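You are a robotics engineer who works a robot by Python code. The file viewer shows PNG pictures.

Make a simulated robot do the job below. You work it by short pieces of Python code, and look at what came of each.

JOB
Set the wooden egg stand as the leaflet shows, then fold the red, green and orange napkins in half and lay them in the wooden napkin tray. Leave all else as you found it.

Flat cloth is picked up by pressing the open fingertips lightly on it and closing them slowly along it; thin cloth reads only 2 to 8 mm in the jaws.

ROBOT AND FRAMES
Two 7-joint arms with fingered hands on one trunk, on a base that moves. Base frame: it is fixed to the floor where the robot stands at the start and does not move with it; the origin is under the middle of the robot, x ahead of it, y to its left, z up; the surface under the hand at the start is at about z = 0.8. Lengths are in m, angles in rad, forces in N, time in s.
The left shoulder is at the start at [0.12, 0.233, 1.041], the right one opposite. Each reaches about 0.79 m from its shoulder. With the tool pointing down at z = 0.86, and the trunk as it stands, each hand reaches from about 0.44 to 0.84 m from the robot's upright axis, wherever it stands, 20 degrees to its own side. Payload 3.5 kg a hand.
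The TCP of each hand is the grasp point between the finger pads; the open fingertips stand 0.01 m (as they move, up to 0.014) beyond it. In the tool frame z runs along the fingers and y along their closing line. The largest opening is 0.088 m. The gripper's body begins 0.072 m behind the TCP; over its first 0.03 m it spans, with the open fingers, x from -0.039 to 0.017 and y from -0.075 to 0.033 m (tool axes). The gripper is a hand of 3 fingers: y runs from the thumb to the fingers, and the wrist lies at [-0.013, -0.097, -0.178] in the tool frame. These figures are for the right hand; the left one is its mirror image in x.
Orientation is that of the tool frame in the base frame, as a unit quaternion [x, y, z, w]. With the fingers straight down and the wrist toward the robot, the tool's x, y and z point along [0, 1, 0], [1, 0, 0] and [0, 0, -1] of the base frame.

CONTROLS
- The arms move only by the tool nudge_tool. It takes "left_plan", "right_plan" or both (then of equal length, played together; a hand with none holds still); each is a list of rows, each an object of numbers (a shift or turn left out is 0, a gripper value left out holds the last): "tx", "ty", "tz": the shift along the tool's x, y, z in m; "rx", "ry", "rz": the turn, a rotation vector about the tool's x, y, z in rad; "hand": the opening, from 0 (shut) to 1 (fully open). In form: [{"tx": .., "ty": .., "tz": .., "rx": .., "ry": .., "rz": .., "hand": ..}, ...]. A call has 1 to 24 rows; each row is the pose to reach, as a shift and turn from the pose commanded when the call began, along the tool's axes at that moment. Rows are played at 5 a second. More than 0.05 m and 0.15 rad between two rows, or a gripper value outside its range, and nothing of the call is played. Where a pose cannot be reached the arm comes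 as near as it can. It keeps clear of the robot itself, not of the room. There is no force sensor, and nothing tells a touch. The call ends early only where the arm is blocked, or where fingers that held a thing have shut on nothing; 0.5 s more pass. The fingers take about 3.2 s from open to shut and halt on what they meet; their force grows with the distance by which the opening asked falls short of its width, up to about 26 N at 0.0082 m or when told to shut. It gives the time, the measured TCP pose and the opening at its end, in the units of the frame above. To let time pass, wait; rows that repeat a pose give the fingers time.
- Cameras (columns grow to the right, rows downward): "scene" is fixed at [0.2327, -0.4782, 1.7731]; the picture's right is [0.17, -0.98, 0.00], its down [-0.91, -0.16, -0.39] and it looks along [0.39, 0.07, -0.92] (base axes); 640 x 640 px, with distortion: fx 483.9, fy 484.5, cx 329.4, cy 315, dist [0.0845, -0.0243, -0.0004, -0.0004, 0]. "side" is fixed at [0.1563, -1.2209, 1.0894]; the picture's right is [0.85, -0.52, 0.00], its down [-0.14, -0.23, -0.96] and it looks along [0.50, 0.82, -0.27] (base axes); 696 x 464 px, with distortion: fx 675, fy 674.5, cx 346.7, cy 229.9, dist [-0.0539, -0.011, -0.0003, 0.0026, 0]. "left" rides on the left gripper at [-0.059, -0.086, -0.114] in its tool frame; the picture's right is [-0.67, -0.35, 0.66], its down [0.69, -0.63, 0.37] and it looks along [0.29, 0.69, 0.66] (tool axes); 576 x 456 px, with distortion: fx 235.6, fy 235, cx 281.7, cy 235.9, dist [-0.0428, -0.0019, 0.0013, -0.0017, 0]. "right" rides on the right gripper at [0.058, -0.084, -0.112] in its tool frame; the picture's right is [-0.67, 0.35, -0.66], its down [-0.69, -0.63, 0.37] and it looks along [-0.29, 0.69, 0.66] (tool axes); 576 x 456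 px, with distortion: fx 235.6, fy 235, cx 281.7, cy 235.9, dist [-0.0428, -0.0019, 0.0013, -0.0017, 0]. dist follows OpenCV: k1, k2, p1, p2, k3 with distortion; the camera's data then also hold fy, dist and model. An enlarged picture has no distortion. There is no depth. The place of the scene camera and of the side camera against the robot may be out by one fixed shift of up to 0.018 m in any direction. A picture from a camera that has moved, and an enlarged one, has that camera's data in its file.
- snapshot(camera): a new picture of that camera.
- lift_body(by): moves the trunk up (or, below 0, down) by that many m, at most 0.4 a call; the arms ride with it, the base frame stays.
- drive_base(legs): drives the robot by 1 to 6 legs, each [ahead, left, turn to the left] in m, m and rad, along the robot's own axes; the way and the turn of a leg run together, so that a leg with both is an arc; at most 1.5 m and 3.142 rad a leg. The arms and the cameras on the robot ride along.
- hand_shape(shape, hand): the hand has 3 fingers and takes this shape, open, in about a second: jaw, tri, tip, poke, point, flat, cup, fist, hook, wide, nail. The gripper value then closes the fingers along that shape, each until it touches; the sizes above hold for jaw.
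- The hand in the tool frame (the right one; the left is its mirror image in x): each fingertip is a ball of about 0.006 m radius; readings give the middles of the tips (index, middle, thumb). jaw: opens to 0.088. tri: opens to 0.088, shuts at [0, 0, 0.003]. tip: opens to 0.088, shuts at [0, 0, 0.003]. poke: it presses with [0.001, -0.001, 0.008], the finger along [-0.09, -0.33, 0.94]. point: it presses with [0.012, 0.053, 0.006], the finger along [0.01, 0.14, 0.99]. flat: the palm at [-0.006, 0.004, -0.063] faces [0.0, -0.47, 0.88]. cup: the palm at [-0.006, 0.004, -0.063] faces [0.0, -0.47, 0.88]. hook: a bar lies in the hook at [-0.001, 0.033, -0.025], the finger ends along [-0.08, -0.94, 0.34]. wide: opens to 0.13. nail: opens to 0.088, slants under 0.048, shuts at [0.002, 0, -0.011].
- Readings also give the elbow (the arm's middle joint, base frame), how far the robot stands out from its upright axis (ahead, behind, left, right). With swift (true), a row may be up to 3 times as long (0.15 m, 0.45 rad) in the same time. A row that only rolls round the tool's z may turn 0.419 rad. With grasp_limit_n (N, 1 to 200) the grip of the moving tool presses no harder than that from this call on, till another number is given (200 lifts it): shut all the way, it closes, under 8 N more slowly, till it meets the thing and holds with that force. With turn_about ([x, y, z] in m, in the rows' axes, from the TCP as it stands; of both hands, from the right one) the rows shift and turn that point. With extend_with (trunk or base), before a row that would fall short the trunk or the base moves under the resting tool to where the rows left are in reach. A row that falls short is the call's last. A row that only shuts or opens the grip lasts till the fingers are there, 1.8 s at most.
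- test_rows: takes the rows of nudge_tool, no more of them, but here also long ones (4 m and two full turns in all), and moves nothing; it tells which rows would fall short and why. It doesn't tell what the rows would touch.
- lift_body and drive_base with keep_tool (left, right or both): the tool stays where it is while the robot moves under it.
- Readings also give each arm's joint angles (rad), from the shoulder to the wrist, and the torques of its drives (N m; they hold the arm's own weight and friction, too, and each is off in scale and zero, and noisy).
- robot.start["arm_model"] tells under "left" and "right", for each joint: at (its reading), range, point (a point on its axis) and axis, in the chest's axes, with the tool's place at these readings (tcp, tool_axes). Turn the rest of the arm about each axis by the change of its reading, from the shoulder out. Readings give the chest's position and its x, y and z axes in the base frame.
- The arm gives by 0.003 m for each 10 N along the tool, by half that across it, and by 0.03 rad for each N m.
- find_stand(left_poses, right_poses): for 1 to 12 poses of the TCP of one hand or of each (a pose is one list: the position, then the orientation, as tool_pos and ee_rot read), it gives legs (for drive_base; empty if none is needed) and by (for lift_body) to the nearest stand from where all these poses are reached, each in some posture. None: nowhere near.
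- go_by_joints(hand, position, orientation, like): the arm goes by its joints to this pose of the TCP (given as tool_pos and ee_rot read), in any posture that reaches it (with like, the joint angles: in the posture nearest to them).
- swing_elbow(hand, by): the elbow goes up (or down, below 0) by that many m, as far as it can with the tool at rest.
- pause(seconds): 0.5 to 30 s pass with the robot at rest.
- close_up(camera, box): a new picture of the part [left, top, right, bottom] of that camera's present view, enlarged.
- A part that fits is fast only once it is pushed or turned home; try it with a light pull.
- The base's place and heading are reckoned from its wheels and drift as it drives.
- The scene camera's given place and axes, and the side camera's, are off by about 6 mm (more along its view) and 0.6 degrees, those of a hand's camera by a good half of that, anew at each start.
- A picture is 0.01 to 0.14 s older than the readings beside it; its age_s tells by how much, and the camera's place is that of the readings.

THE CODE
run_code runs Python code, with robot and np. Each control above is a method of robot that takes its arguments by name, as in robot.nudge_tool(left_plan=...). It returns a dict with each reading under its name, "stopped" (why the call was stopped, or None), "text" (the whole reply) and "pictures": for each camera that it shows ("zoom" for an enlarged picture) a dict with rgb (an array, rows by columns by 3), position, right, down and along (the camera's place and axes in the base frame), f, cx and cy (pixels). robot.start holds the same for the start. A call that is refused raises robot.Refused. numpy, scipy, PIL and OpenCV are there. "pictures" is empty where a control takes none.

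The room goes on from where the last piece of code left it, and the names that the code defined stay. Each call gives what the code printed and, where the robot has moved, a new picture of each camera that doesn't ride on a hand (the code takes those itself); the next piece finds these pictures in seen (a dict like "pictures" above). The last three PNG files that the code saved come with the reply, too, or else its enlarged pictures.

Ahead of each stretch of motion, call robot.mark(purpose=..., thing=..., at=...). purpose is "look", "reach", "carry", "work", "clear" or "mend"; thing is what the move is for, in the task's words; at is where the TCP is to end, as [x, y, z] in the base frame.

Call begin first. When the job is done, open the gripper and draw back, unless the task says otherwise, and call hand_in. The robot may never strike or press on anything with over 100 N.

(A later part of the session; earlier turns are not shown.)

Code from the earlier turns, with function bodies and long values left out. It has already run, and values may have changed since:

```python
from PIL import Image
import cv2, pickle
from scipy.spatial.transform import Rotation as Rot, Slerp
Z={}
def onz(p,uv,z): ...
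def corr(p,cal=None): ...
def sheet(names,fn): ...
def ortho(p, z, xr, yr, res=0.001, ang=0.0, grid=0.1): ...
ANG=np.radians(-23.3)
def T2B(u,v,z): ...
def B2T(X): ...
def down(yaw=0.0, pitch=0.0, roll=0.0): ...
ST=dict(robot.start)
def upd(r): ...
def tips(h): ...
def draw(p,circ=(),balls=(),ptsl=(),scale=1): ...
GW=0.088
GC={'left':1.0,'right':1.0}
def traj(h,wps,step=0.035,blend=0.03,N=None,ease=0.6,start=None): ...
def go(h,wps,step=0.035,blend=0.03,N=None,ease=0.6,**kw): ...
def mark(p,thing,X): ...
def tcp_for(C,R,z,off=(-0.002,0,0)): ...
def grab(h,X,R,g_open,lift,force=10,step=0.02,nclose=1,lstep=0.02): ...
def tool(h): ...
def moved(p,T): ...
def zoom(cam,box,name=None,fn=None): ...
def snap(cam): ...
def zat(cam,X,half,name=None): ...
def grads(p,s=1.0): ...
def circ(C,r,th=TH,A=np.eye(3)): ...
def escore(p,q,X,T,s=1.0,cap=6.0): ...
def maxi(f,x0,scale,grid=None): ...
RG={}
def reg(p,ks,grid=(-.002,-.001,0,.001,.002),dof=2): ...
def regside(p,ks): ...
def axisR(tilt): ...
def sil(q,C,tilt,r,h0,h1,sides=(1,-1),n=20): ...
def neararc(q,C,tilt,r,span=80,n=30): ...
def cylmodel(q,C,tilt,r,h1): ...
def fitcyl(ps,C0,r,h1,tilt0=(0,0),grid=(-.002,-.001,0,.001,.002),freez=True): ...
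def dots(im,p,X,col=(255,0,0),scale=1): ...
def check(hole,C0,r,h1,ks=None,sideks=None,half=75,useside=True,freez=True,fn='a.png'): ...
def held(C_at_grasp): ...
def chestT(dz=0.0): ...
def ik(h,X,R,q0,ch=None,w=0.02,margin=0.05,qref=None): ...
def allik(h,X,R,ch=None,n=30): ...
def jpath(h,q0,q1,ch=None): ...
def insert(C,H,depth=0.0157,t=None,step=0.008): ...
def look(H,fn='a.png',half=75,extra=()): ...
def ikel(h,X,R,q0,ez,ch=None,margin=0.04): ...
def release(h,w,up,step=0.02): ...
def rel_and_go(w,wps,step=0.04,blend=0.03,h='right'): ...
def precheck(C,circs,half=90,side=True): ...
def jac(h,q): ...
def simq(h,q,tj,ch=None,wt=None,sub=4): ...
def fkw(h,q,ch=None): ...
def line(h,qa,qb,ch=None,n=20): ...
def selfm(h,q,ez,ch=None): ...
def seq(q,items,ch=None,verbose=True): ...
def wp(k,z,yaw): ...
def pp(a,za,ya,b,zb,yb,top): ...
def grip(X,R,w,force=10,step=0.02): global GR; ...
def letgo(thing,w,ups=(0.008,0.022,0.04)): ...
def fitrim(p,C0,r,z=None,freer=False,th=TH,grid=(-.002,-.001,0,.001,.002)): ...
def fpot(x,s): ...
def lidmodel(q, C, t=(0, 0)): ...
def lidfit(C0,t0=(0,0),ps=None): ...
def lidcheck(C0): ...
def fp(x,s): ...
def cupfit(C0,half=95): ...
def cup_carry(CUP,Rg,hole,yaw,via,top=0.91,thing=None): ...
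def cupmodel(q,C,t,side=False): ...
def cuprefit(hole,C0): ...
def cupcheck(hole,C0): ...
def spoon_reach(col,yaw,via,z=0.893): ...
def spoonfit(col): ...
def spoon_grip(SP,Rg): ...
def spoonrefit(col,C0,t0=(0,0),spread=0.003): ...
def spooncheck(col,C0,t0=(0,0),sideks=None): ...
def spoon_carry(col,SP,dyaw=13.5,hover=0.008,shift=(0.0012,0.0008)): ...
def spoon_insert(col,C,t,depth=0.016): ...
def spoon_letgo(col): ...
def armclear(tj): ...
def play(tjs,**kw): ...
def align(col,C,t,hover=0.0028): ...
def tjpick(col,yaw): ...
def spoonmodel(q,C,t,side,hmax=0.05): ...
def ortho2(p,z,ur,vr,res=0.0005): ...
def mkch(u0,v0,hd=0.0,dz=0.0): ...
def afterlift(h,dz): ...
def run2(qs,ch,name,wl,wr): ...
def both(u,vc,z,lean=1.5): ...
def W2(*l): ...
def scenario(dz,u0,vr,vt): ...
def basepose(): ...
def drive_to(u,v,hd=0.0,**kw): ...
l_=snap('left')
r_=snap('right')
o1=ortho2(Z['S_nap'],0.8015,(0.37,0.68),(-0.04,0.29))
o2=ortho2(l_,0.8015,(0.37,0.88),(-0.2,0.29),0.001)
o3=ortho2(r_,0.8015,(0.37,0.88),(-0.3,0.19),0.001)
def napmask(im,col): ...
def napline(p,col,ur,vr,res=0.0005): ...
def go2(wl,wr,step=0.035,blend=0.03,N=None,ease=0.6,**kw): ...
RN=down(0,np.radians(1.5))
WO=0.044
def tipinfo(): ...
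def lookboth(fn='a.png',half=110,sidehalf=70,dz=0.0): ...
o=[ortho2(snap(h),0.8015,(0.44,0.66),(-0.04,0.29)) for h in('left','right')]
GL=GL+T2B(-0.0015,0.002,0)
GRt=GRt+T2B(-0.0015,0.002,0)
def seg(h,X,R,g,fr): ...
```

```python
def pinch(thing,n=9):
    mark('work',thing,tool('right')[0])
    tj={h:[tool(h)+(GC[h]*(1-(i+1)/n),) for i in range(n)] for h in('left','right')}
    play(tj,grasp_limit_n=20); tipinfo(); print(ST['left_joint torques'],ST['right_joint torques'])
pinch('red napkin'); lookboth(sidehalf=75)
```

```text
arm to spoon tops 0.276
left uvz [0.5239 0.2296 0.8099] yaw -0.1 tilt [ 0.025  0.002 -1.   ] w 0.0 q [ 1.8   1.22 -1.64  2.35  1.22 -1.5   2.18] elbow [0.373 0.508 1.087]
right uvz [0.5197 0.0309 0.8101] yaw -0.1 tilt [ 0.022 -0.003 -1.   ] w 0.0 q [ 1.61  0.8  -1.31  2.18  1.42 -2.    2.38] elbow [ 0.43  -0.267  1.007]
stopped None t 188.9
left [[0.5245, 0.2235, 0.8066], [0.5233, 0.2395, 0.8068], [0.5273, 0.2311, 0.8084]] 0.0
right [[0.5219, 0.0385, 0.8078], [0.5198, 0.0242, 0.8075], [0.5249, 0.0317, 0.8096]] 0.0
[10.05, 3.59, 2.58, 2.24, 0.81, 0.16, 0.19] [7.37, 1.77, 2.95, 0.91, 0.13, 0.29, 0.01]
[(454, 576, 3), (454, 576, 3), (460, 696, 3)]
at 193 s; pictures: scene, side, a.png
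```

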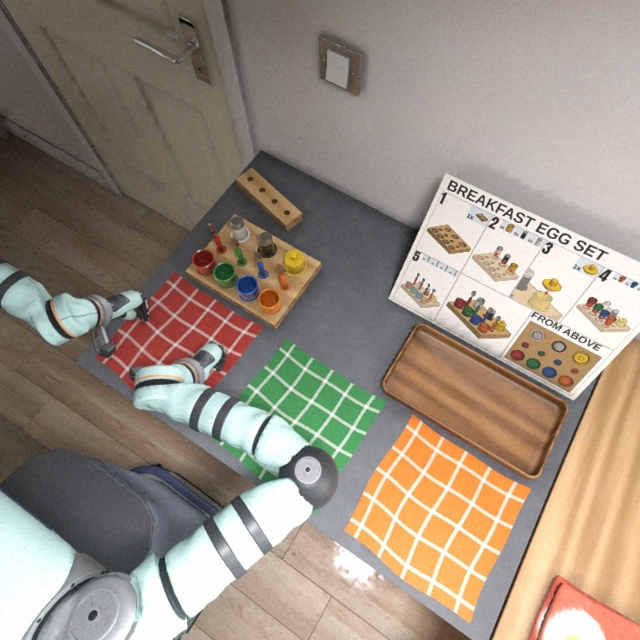

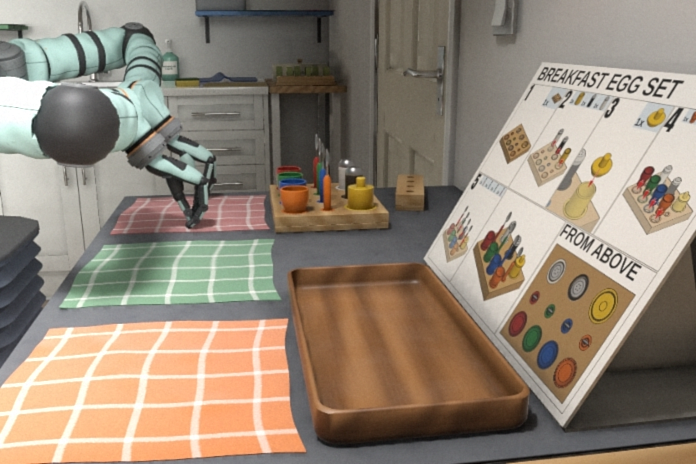

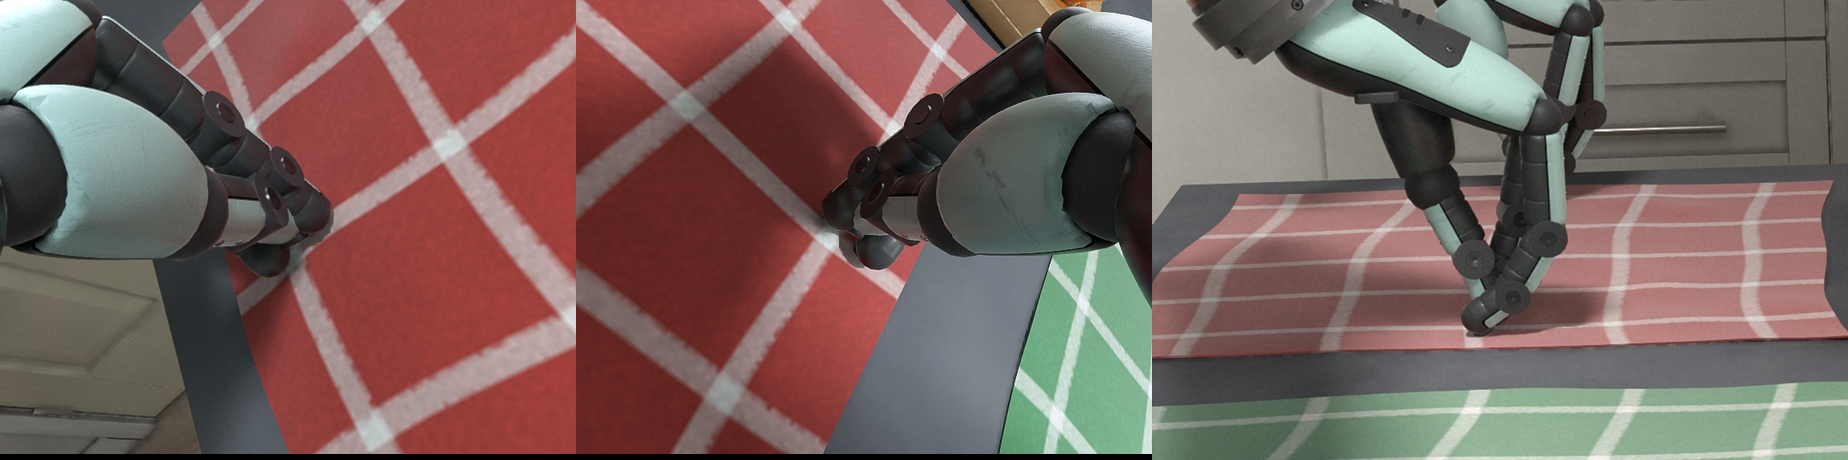

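```python
a=zat('right',tool('right')[0]-[0,0,0.005],48); b=zat('left',tool('left')[0]-[0,0,0.005],48); c=zat('side',tool('right')[0],58)
sheet([b['rgb'],a['rgb'],c['rgb']],'a.png')
s=zoom('scene',[85,260,275,430]); sheet([ortho2(s,0.8015,(0.37,0.68),(-0.04,0.29)),ortho2(Z['S_nap'],0.8015,(0.37,0.68),(-0.04,0.29))],'b.png')
r=upd(robot.snapshot(camera='side')); print(r['text'][:300])
```

```text
[(454, 576, 3), (454, 576, 3), (460, 696, 3)]
[(621, 660, 3), (621, 660, 3)]
taken
at 199 s; pictures: a.png, b.png
```

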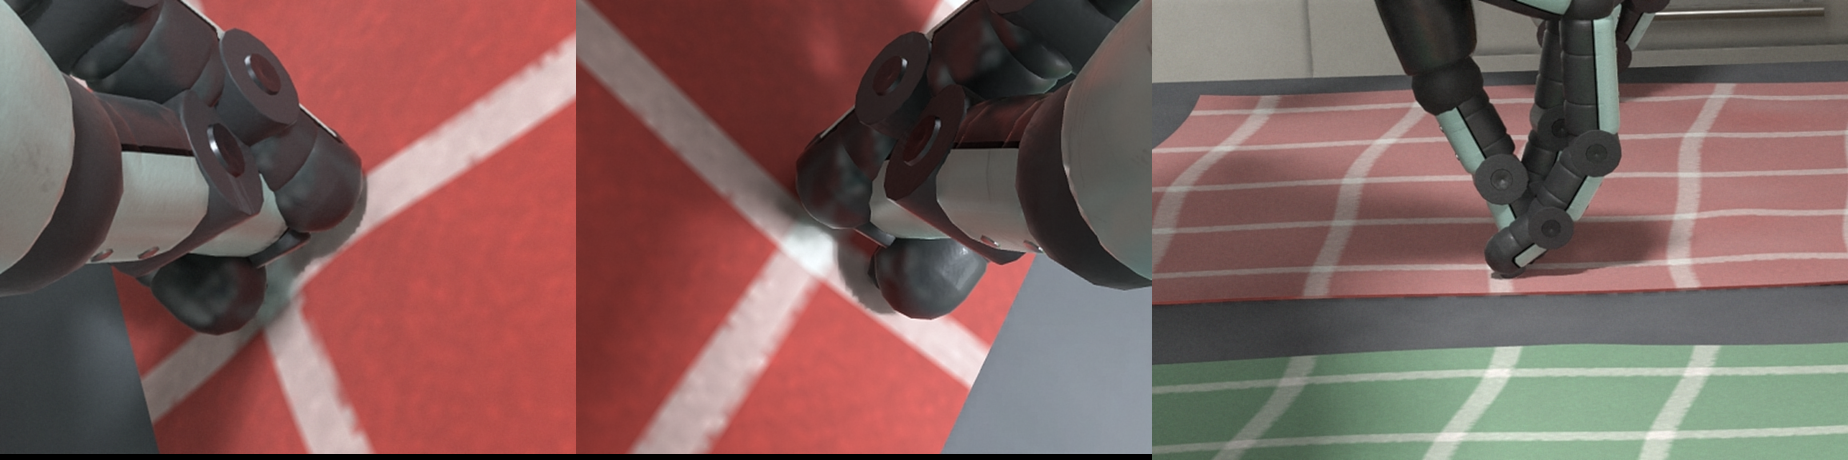

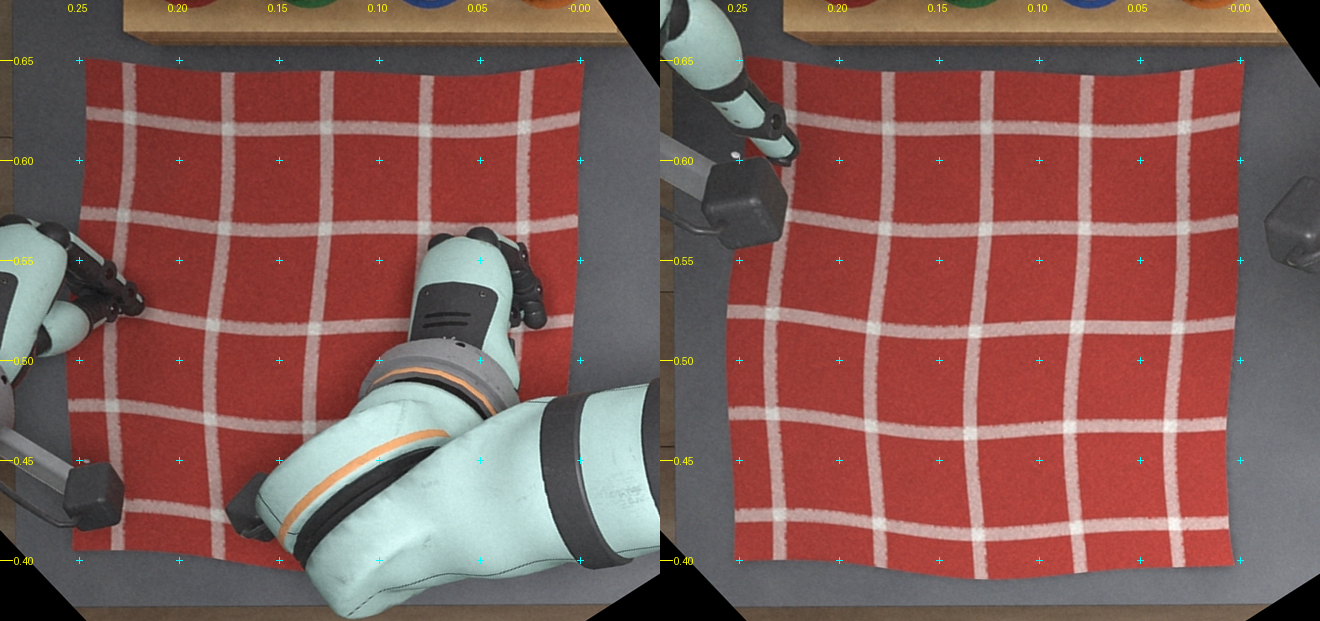

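```python
mark('mend','red napkin',GRt)
RN0=down(0,np.radians(0.8))
def up_open(w,dz=0.008):
    tj={}
    for h in('left','right'):
        X,R=tool(h); tj[h]=[(X+[0,0,dz*0.7],R,0.0),(X+[0,0,dz],R,0.3),(X+[0,0,dz],R,w/GW),(X+[0,0,dz],R,w/GW)]
    play(tj); tipinfo()
up_open(0.088,0.01)
lookboth(sidehalf=70)
```

```text
arm to spoon tops 0.278
left uvz [0.5237 0.2306 0.8179] yaw -0.1 tilt [ 0.024  0.001 -1.   ] w 0.0847 q [ 1.82  1.24 -1.63  2.35  1.24 -1.51  2.17] elbow [0.372 0.51  1.092]
right uvz [0.5199 0.0319 0.8189] yaw -0.1 tilt [ 0.021 -0.004 -1.   ] w 0.0825 q [ 1.63  0.8  -1.3   2.18  1.46 -2.    2.38] elbow [ 0.431 -0.266  1.013]
stopped None t 202.5
left [[0.5726, 0.2252, 0.8178], [0.5742, 0.2404, 0.816], [0.4733, 0.2307, 0.8169]] 0.0847
right [[0.5693, 0.0368, 0.8184], [0.5688, 0.0221, 0.8167], [0.4699, 0.0322, 0.8168]] 0.0825
[(454, 576, 3), (454, 576, 3), (460, 696, 3)]
at 203 s; pictures: scene, side, a.png
```

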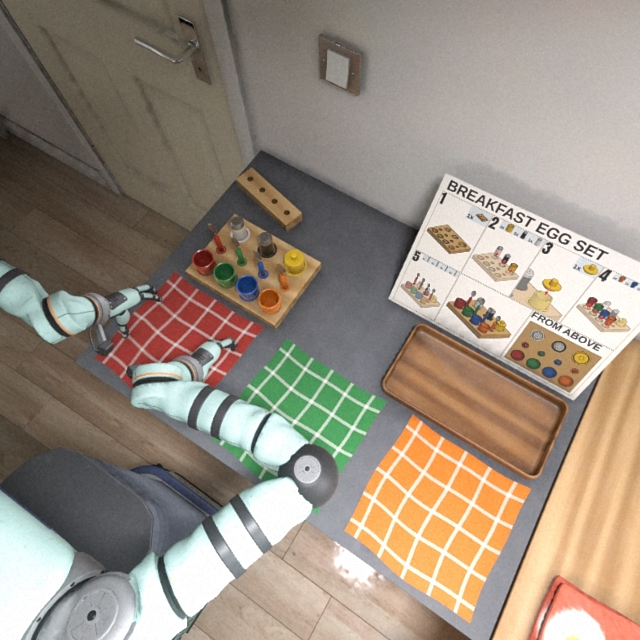

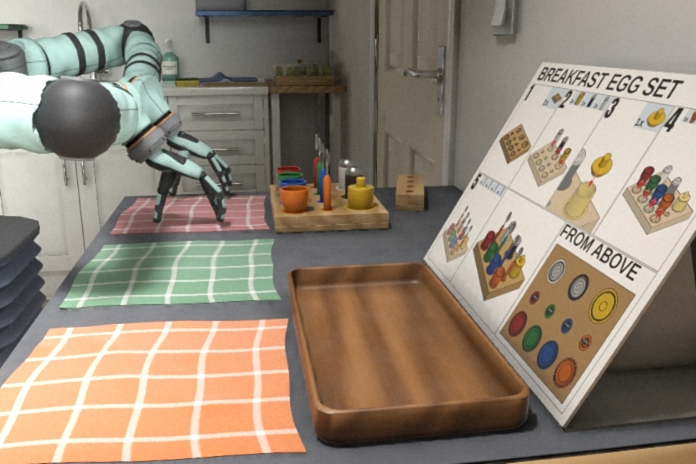

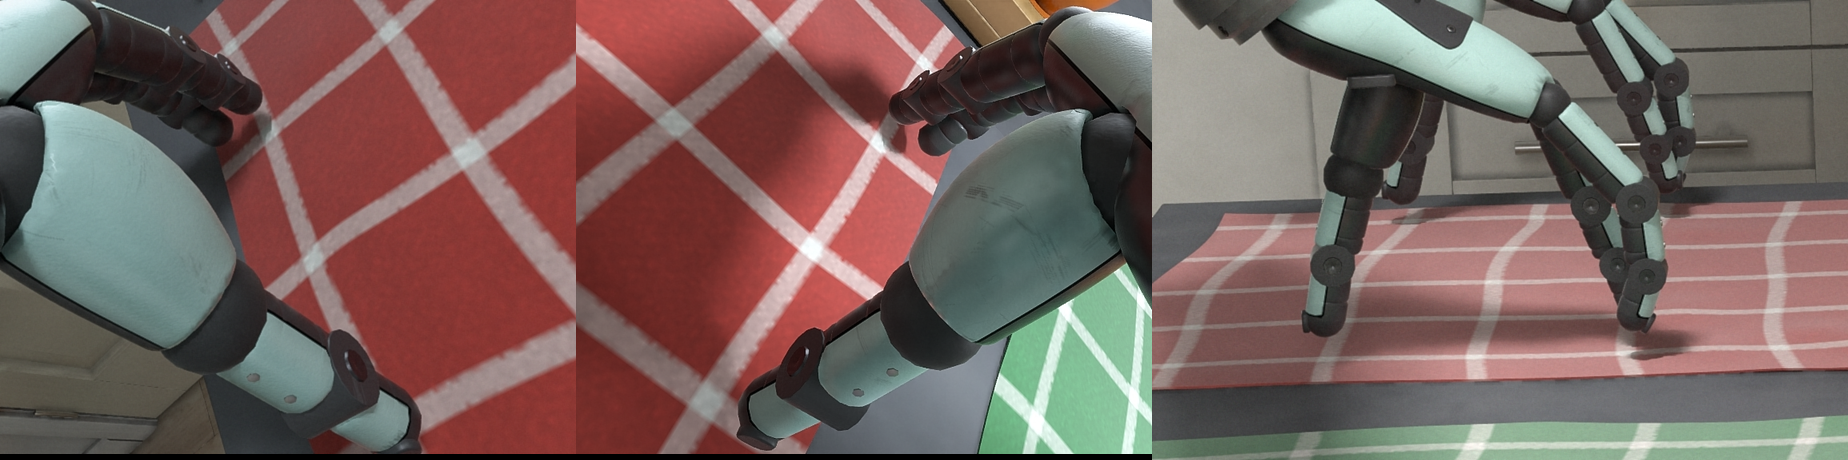

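```python
GL[2]=GRt[2]=0.8075
GLn=GL+T2B(0.002,0,0); GRn=GRt+T2B(0.002,0,0)
mark('work','red napkin',GRn)
tl=seg('left',GLn,RN,1.0,(0.6,0.9,1)); tr_=seg('right',GRn,RN,1.0,(0.6,0.9,1))
for g in (0.88,0.76,0.64): tl.append((GLn,RN,g)); tr_.append((GRn,RN,g))
play({'left':tl,'right':tr_}); tipinfo(); print(ST['left_joint torques'],ST['right_joint torques'])
lookboth(sidehalf=80)
```

```text
arm to spoon tops 0.275
left uvz [0.5263 0.2306 0.811 ] yaw 0.3 tilt [ 0.023 -0.005 -1.   ] w 0.0599 q [ 1.8   1.23 -1.63  2.34  1.22 -1.5   2.18] elbow [0.373 0.509 1.087]
right uvz [0.5234 0.032  0.8102] yaw 0.3 tilt [ 0.034  0.001 -0.999] w 0.0253 q [ 1.6   0.8  -1.31  2.18  1.4  -1.98  2.36] elbow [ 0.429 -0.268  1.005]
stopped stopped in row 6 (left hand): the held thing left the tool; the commanded pose is now the measured one t 205.6
t: 205.6
left_tool_pos: [0.5746, 0.0036, 0.811]
left_ee_rot: [0.834, 0.552, 0.004, 0.011]
left_gripper_width: 0.0599
left_shape: jaw
left_fingertips: [[-0.0046, 0.034, 0.0034], [0.0091, 0.0339, 0.0033], [0.0003, -0.0407, 0.0022]]
left_joint angles: [1.801, 1.227, -1.634, 2.339, 1.223, -1.499, 2.178]
left_joint torques: [12.44, 3.56, 4.28, 1.91, -0.28, -0.02, 0.33]
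left_elbow: [0.544, 0.32, 1.087]
right_tool_pos: [0.4934, -0.1776, 0.8102]
right_ee_rot: [0.834, 0.552, 0.01, 0.014]
right_gripper_width: 0.0253
right_shape: jaw
right_fingertips: [[0.0057, 0.019, 0.0033], [-0.0092, 0.0217, 0.0029], [0.0007, -0.0114, 0.0005]]
right_joint angles: [1.6, 0.799, -1.307, 2.178, 1.398, -1.984, 2.363]
right_joint torques: [7.86, 2.38, 3.16, 0.7, 0.11, 0.07, -0.07]
right_elbow: [0.288, -0.416, 1.005]
left joints allow a turn about the tool's z of: [0.873, -0.698]
right joints allow a turn about the tool's z of: [0.349, -3.142]
trunk travel left (down, up): [-0.121, 0.334]
robot x, y, heading: [0.0587, 0.0563, -0.413]
stands out: [0.56, 0.25, 0.51, 0.4]
chest position: [0.1143, 0.0344, 1.0335]
chest axes: [[0.8774, -0.3802, -0.2926], [0.3974, 0.9176, -0.0006], [0.2687, -0.1158, 0.9562]]
stopped in row 6 (left hand): the held thing left the tool; the commanded pose is now the measured one
left [[0.5604, 0.2261, 0.8084], [0.5602, 0.2398, 0.8084], [0.4857, 0.2307, 0.8079]] 0.0599
right [[0.5425, 0.0378, 0.8076], [0.5452, 0.023, 0.808], [0.512, 0.0327, 0.8093]] 0.0253
[12.44, 3.56, 4.28, 1.91, -0.28, -0.02, 0.33] [7.86, 2.38, 3.16, 0.7, 0.11, 0.07, -0.07]
[(454, 576, 3), (454, 576, 3), (460, 696, 3)]
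at 206 s; pictures: scene, side, a.png
```

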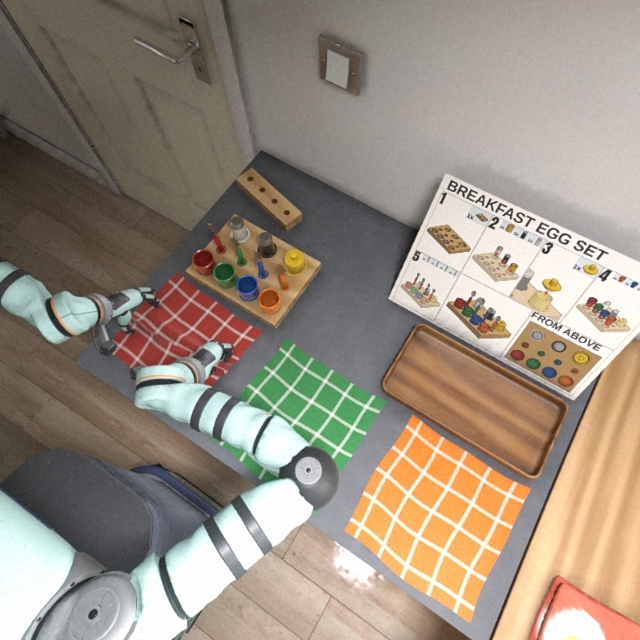

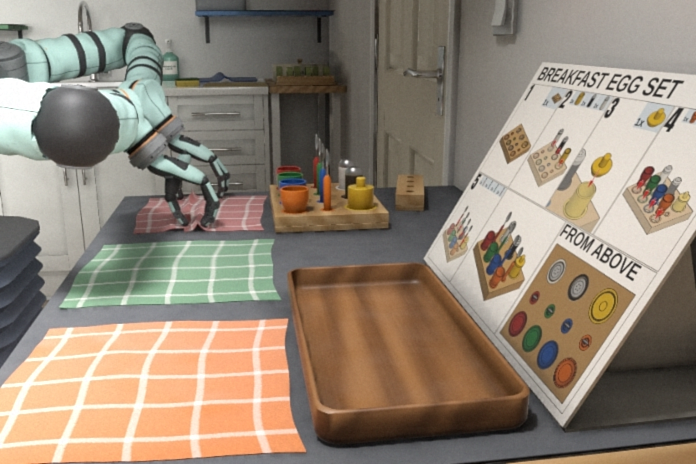

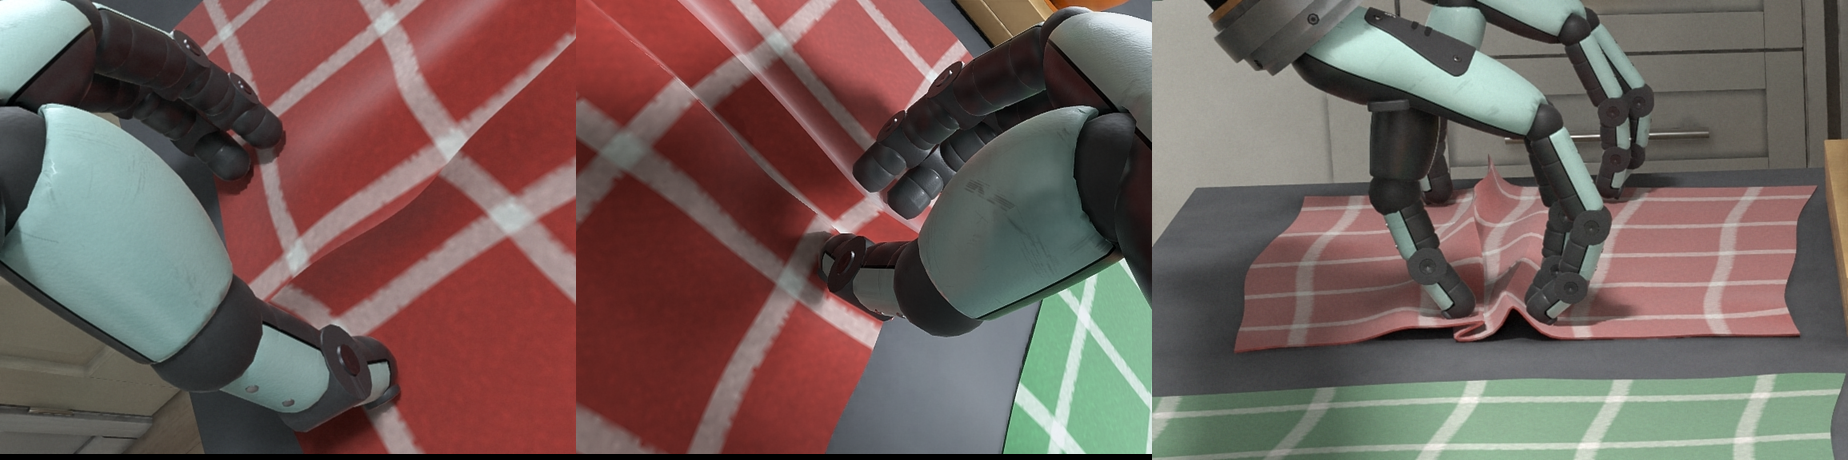

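```python
c=zat('side',tool('right')[0]+T2B(0,0.03,0.005),58); s=zoom('scene',[85,260,275,430])
Image.fromarray(c['rgb']).resize((1392,920),Image.LANCZOS).save('a.png')
sheet([ortho2(s,0.8015,(0.37,0.68),(-0.04,0.29)),snap('left')['rgb'],snap('right')['rgb']],'b.png')
```

```text
[(621, 660, 3), (456, 576, 3), (456, 576, 3)]
at 206 s; pictures: a.png, b.png
```

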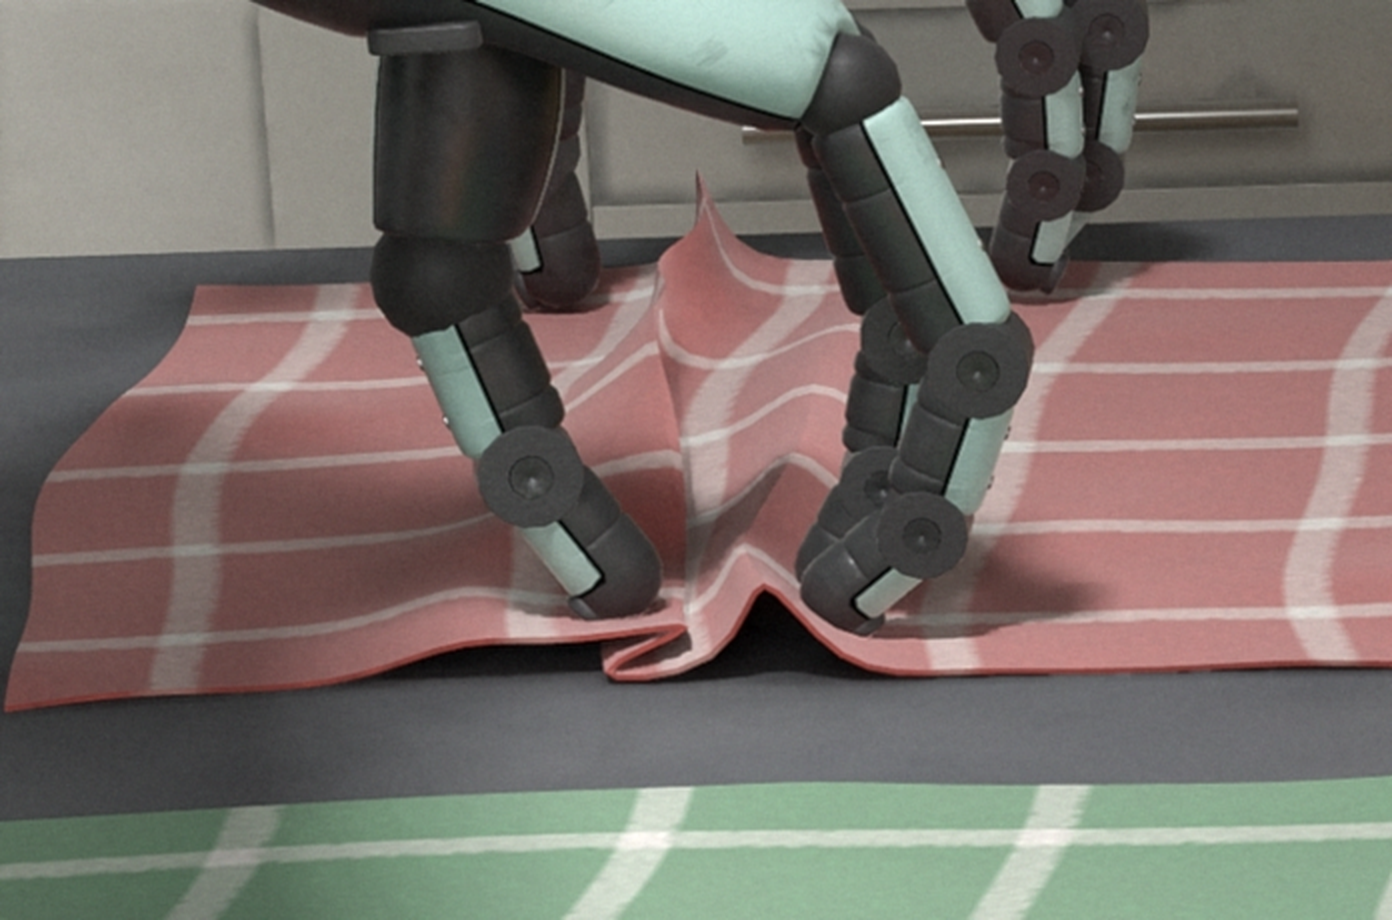

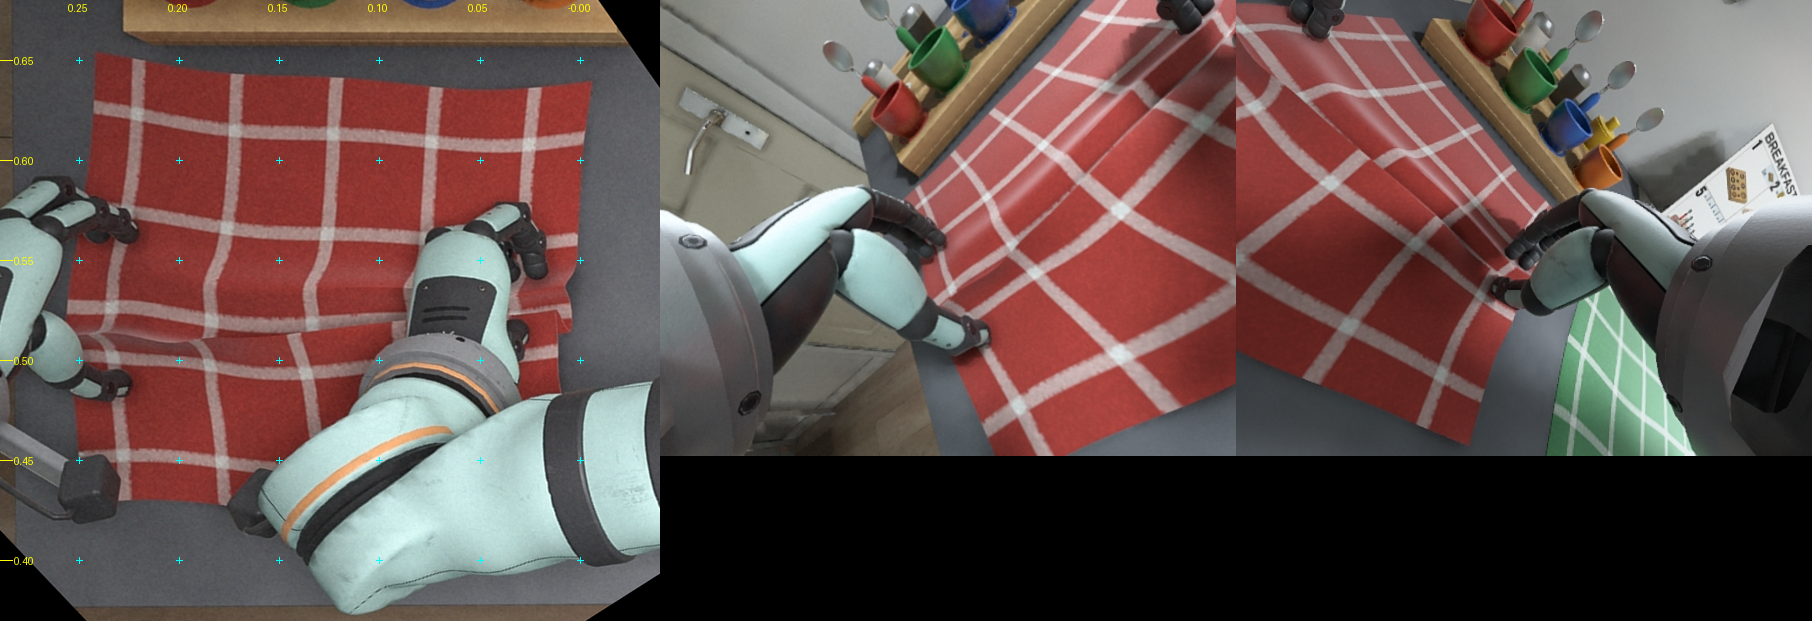

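```python
q=corr(c)
e=B2T(onz(q,np.array([(8,708),(30,590),(35,505),(130,385),(185,325),(197,287)])/2,0.8015)); print(e.round(3))
qs={h:np.array(ST[h+'_joint angles']) for h in('left','right')}
def pair(uL,uR,vL,vR,z,lean=1.5):
    R=down(0,np.radians(lean)); return (T2B(uL,vL,z),R),(T2B(uR,vR,z),R)
ch=chestT()
qs=run2(qs,ch,'edge',*W2(pair(0.523,0.523,0.23,0.032,0.845),pair(0.452,0.462,0.228,0.035,0.84),pair(0.452,0.462,0.228,0.035,0.808)))
qs=run2(qs,ch,'lift',*W2(pair(0.46,0.47,0.228,0.035,0.87),pair(0.55,0.55,0.228,0.035,1.0),pair(0.57,0.57,0.07,-0.123,1.06)))
ch=mkch(0.03,-0.34,0,0)
qs=run2(qs,ch,'over',*W2(both(0.68,-0.445,1.06,5)))
qs=run2(qs,ch,'far',*W2(both(0.81,-0.445,0.91,12)))
qs=run2(qs,ch,'back',*W2(both(0.76,-0.445,0.89,12),both(0.71,-0.445,0.825,12)))
```

```text
[[0.437 0.    0.801]
 [0.431 0.061 0.801]
 [0.424 0.109 0.801]
 [0.428 0.182 0.801]
 [0.431 0.222 0.801]
 [0.429 0.249 0.801]]
  edge      left  [ 1.82  1.22 -1.7   2.49  1.22 -1.7   2.46] el [0.38 0.51 1.09] minz 1.09 margin 0.02 err 0.038
  edge      right [ 1.66  0.77 -1.41  2.35  1.5  -2.13  2.66] el [ 0.44 -0.25  1.02] minz 1.02 margin 0.16 err 0.000
  lift      left  [ 2.4   0.8  -1.48  1.69  2.04 -1.75  1.97] el [0.39 0.36 1.22] minz 1.09 margin 0.02 err 0.025
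  lift      right [ 1.8   1.3  -0.82  1.97  2.05 -2.04  1.73] el [ 0.35 -0.37  1.12] minz 1.02 margin 0.16 err 0.000
  over      left  [ 2.27  0.66 -1.43  1.27  1.84 -1.64  1.64] el [ 0.42 -0.09  1.18] minz 1.18 margin 0.59 err 0.000
  over      right [ 1.76  1.07 -0.78  1.56  1.75 -1.93  1.42] el [ 0.4  -0.74  1.09] minz 1.09 margin 0.60 err 0.000
  far       left  [ 1.97  0.33 -1.49  0.67  1.42 -1.11  1.28] el [ 0.45 -0.16  1.07] minz 1.07 margin 0.64 err 0.000
  far       right [ 1.55  0.78 -0.82  1.12  1.16 -1.29  1.01] el [ 0.43 -0.69  1.  ] minz 1.00 margin 0.96 err 0.000
  back      left  [ 1.9   0.56 -1.63  1.4   1.17 -1.29  1.93] el [ 0.45 -0.09  1.06] minz 1.06 margin 0.80 err 0.000
  back      right [ 1.24  0.97 -0.84  1.68  1.01 -1.37  1.39] el [ 0.38 -0.76  0.95] minz 0.95 margin 0.83 err 0.000
at 206 s; pictures: none, as the robot has not moved
```

```python
WE=0.05
mark('mend','red napkin',T2B(0.459,0.035,0.808))
GC['left']=0.06/GW; GC['right']=0.03/GW
XL,XR=tool('left')[0],tool('right')[0]
go2([(XL+[0,0,0.04],RN,WE)],[(XR+[0,0,0.04],RN,WE)],step=0.015)
drive_to(-0.038,0.08)
s=zoom('scene',[85,260,275,430]); c=zat('side',T2B(0.48,0.08,0.81),85)
sheet([ortho2(s,0.8015,(0.37,0.68),(-0.04,0.29)),c['rgb']],'a.png')
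sheet([ortho2(snap(h),0.8015,(0.37,0.60),(-0.04,0.29)) for h in('left','right')],'b.png')
```

```text
arm to spoon tops 0.276
left uvz [0.5268 0.2302 0.8513] yaw 0.2 tilt [ 0.029  0.    -1.   ] w 0.0488 q [ 1.89  1.27 -1.59  2.36  1.36 -1.53  2.13] elbow [0.364 0.512 1.11 ]
right uvz [0.5238 0.0318 0.8493] yaw -0.1 tilt [ 0.027 -0.003 -1.   ] w 0.0473 q [ 1.7   0.83 -1.27  2.19  1.55 -2.02  2.38] elbow [ 0.431 -0.267  1.036]
stopped None t 207.0
base [-0.0466  0.0822  0.    ] heading 0.2
left uvz [0.4535 0.2384 0.8505] yaw 0.6 tilt [ 0.029  0.    -1.   ] w 0.0492 q [ 1.89  1.27 -1.59  2.36  1.36 -1.53  2.13] elbow [0.288 0.519 1.11 ]
right uvz [0.4514 0.0405 0.8489] yaw 0.3 tilt [ 0.027 -0.003 -1.   ] w 0.0488 q [ 1.7   0.83 -1.27  2.18  1.55 -2.02  2.38] elbow [ 0.361 -0.259  1.036]
stopped None t 208.6
[(621, 660, 3), (460, 696, 3)]
[(460, 660, 3), (460, 660, 3)]
at 209 s; pictures: scene, side, a.png, b.png
```

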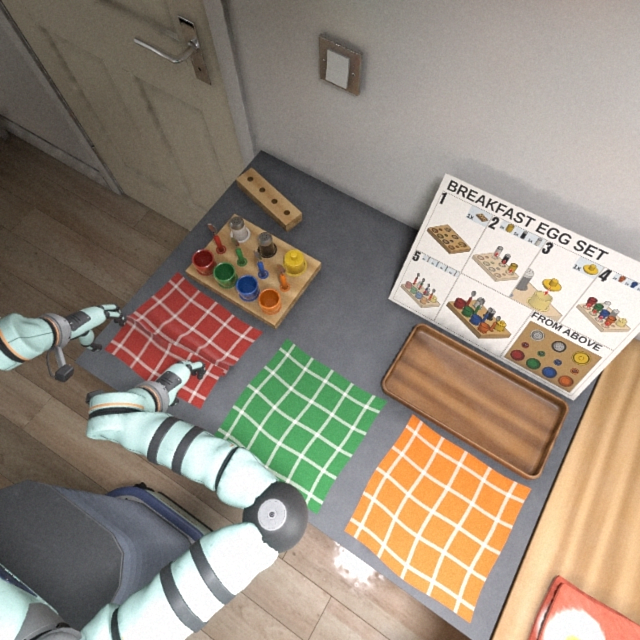

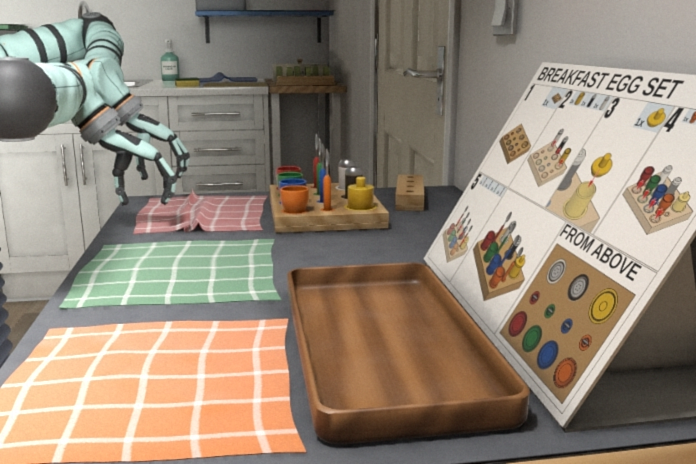

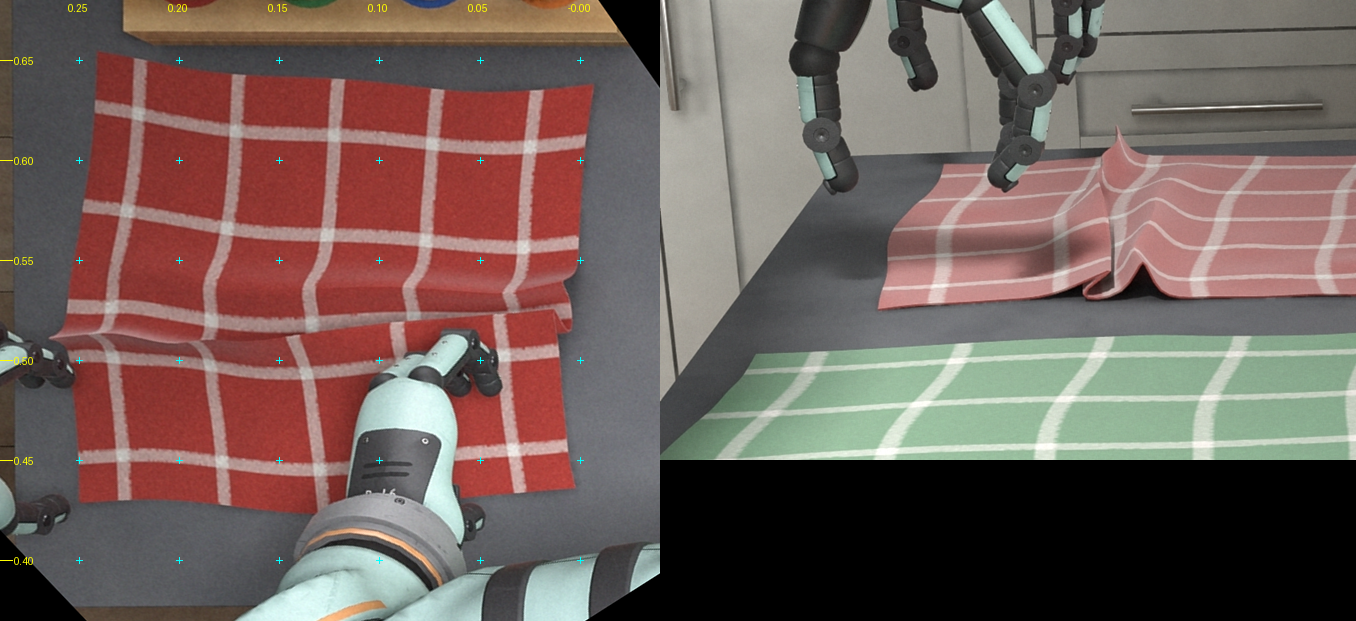

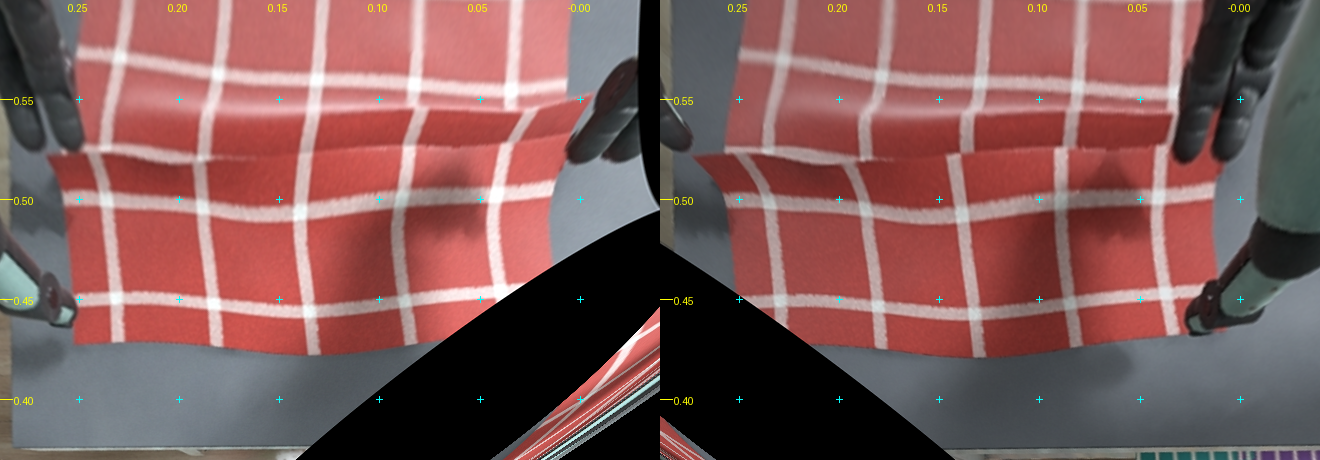

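```python
WE=0.062
EL=T2B(0.428+0.030,0.226,0.8075); ER=T2B(0.433+0.030,0.031,0.8075)
mark('reach','red napkin',ER)
def press(EL,ER,R,w):
    g=w/GW
    play({'left':seg('left',EL,R,g,(0.3,0.6,0.82,0.95,1)),'right':seg('right',ER,R,g,(0.3,0.6,0.82,0.95,1))}); tipinfo()
def close_to(ws,**kw):
    play({h:[tool(h)+(w/GW,) for w in ws] for h in('left','right')},**kw); tipinfo()
RE=down(0,np.radians(1.0))
press(EL,ER,RE,WE)
mark('work','red napkin',ER)
close_to([0.05,0.038])
lookboth(sidehalf=65)
```

```text
arm to spoon tops 0.334
left uvz [0.4572 0.226  0.8099] yaw 0.2 tilt [ 0.016  0.002 -1.   ] w 0.0606 q [ 1.8   1.17 -1.62  2.3   1.25 -1.52  2.17] elbow [0.308 0.505 1.083]
right uvz [0.4621 0.0309 0.8097] yaw 0.3 tilt [ 0.021  0.003 -1.   ] w 0.0593 q [ 1.58  0.83 -1.29  2.15  1.39 -1.93  2.29] elbow [ 0.355 -0.27   1.004]
stopped None t 210.0
left [[0.4932, 0.2211, 0.8078], [0.4943, 0.2354, 0.807], [0.4196, 0.225, 0.8076]] 0.0606
right [[0.4984, 0.0356, 0.8075], [0.4972, 0.0219, 0.808], [0.424, 0.03, 0.8068]] 0.0593
arm to spoon tops 0.336
left uvz [0.4587 0.2253 0.8107] yaw 0.2 tilt [ 0.018  0.002 -1.   ] w 0.0422 q [ 1.8   1.17 -1.62  2.3   1.25 -1.52  2.17] elbow [0.308 0.505 1.084]
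right uvz [0.4641 0.0308 0.8107] yaw 0.2 tilt [ 0.017  0.003 -1.   ] w 0.0403 q [ 1.59  0.83 -1.28  2.14  1.4  -1.93  2.29] elbow [ 0.355 -0.27   1.005]
stopped stopped in row 2 (right hand): the held thing left the tool; the commanded pose is now the measured one t 213.1
t: 213.1
left_tool_pos: [0.5104, 0.0255, 0.8107]
left_ee_rot: [0.834, 0.551, 0.006, 0.007]
left_gripper_width: 0.0422
left_shape: jaw
left_fingertips: [[-0.0052, 0.025, 0.0035], [0.0089, 0.0251, 0.0028], [0.0011, -0.0315, 0.0026]]
left_joint angles: [1.801, 1.173, -1.616, 2.299, 1.25, -1.52, 2.175]
left_joint torques: [12.31, 3.64, 3.48, 1.37, 0.27, 0.16, 0.22]
left_elbow: [0.483, 0.342, 1.084]
right_tool_pos: [0.4384, -0.1553, 0.8107]
right_ee_rot: [0.834, 0.551, 0.006, 0.006]
right_gripper_width: 0.0403
right_shape: jaw
right_fingertips: [[0.0046, 0.0249, 0.0027], [-0.0094, 0.0252, 0.0028], [0.0005, -0.029, 0.0012]]
right_joint angles: [1.587, 0.829, -1.285, 2.143, 1.395, -1.932, 2.286]
right_joint torques: [8.05, 2.45, 3.19, 1.18, 0.01, 0.0, -0.04]
right_elbow: [0.219, -0.388, 1.005]
left joints allow a turn about the tool's z of: [0.873, -0.698]
right joints allow a turn about the tool's z of: [0.524, -2.967]
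trunk travel left (down, up): [-0.121, 0.333]
robot x, y, heading: [-0.0101, 0.0938, -0.403]
stands out: [0.56, 0.26, 0.49, 0.41]
chest position: [0.0494, 0.068, 1.0336]
chest axes: [[0.8801, -0.3742, -0.2923], [0.3912, 0.9203, -0.0003], [0.2691, -0.1141, 0.9563]]
stopped in row 2 (right hand): the held thing left the tool; the commanded pose is now the measured one
left [[0.4838, 0.2202, 0.8076], [0.4838, 0.2343, 0.8084], [0.4272, 0.2263, 0.8075]] 0.0422
right [[0.489, 0.0355, 0.8084], [0.4894, 0.0215, 0.8083], [0.4351, 0.0312, 0.809]] 0.0403
[(454, 576, 3), (454, 576, 3), (460, 696, 3)]
at 213 s; pictures: scene, side, a.png
```

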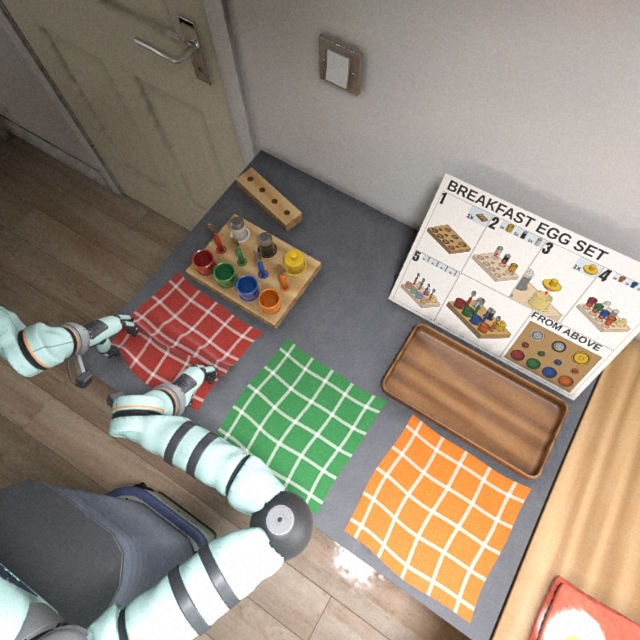

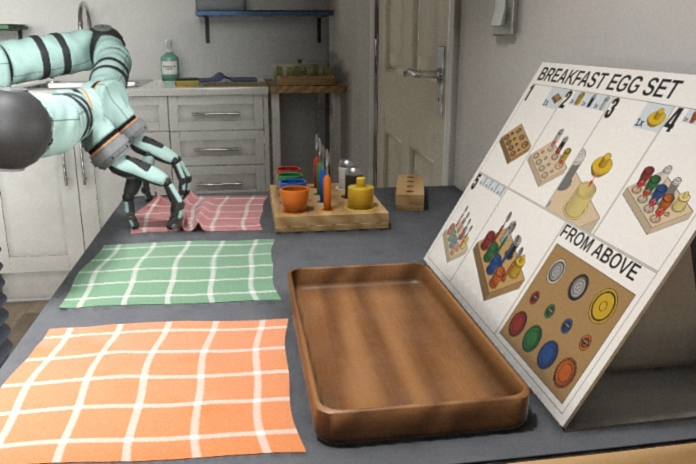

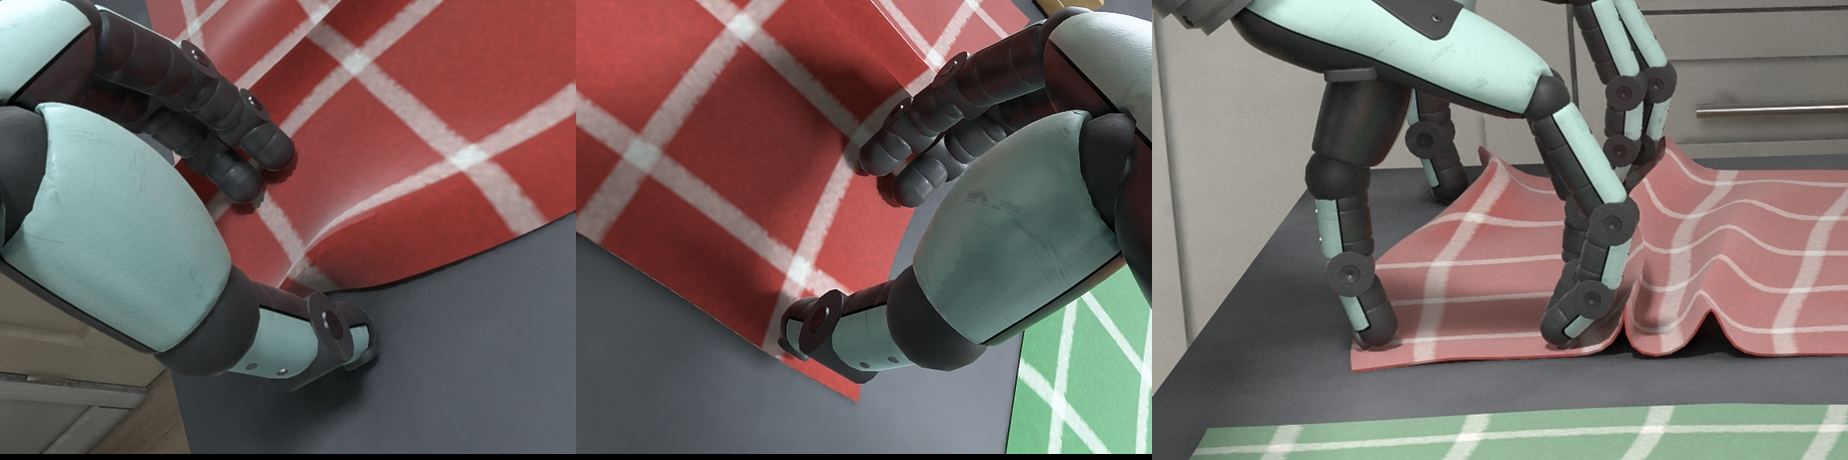

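```python
a=snap('right'); o=ortho2(a,0.8015,(0.39,0.56),(-0.03,0.14),0.0003); o2=ortho2(snap('left'),0.8015,(0.39,0.56),(0.11,0.28),0.0003); sheet([o2,o],'b.png')
print(B2T(onz(corr(Z['lb']),[(1351-1152,370)],0.8015)))
```

```text
[(567, 567, 3), (567, 567, 3)]
[[0.43178659 0.00087075 0.8015    ]]
at 213 s; pictures: b.png
```

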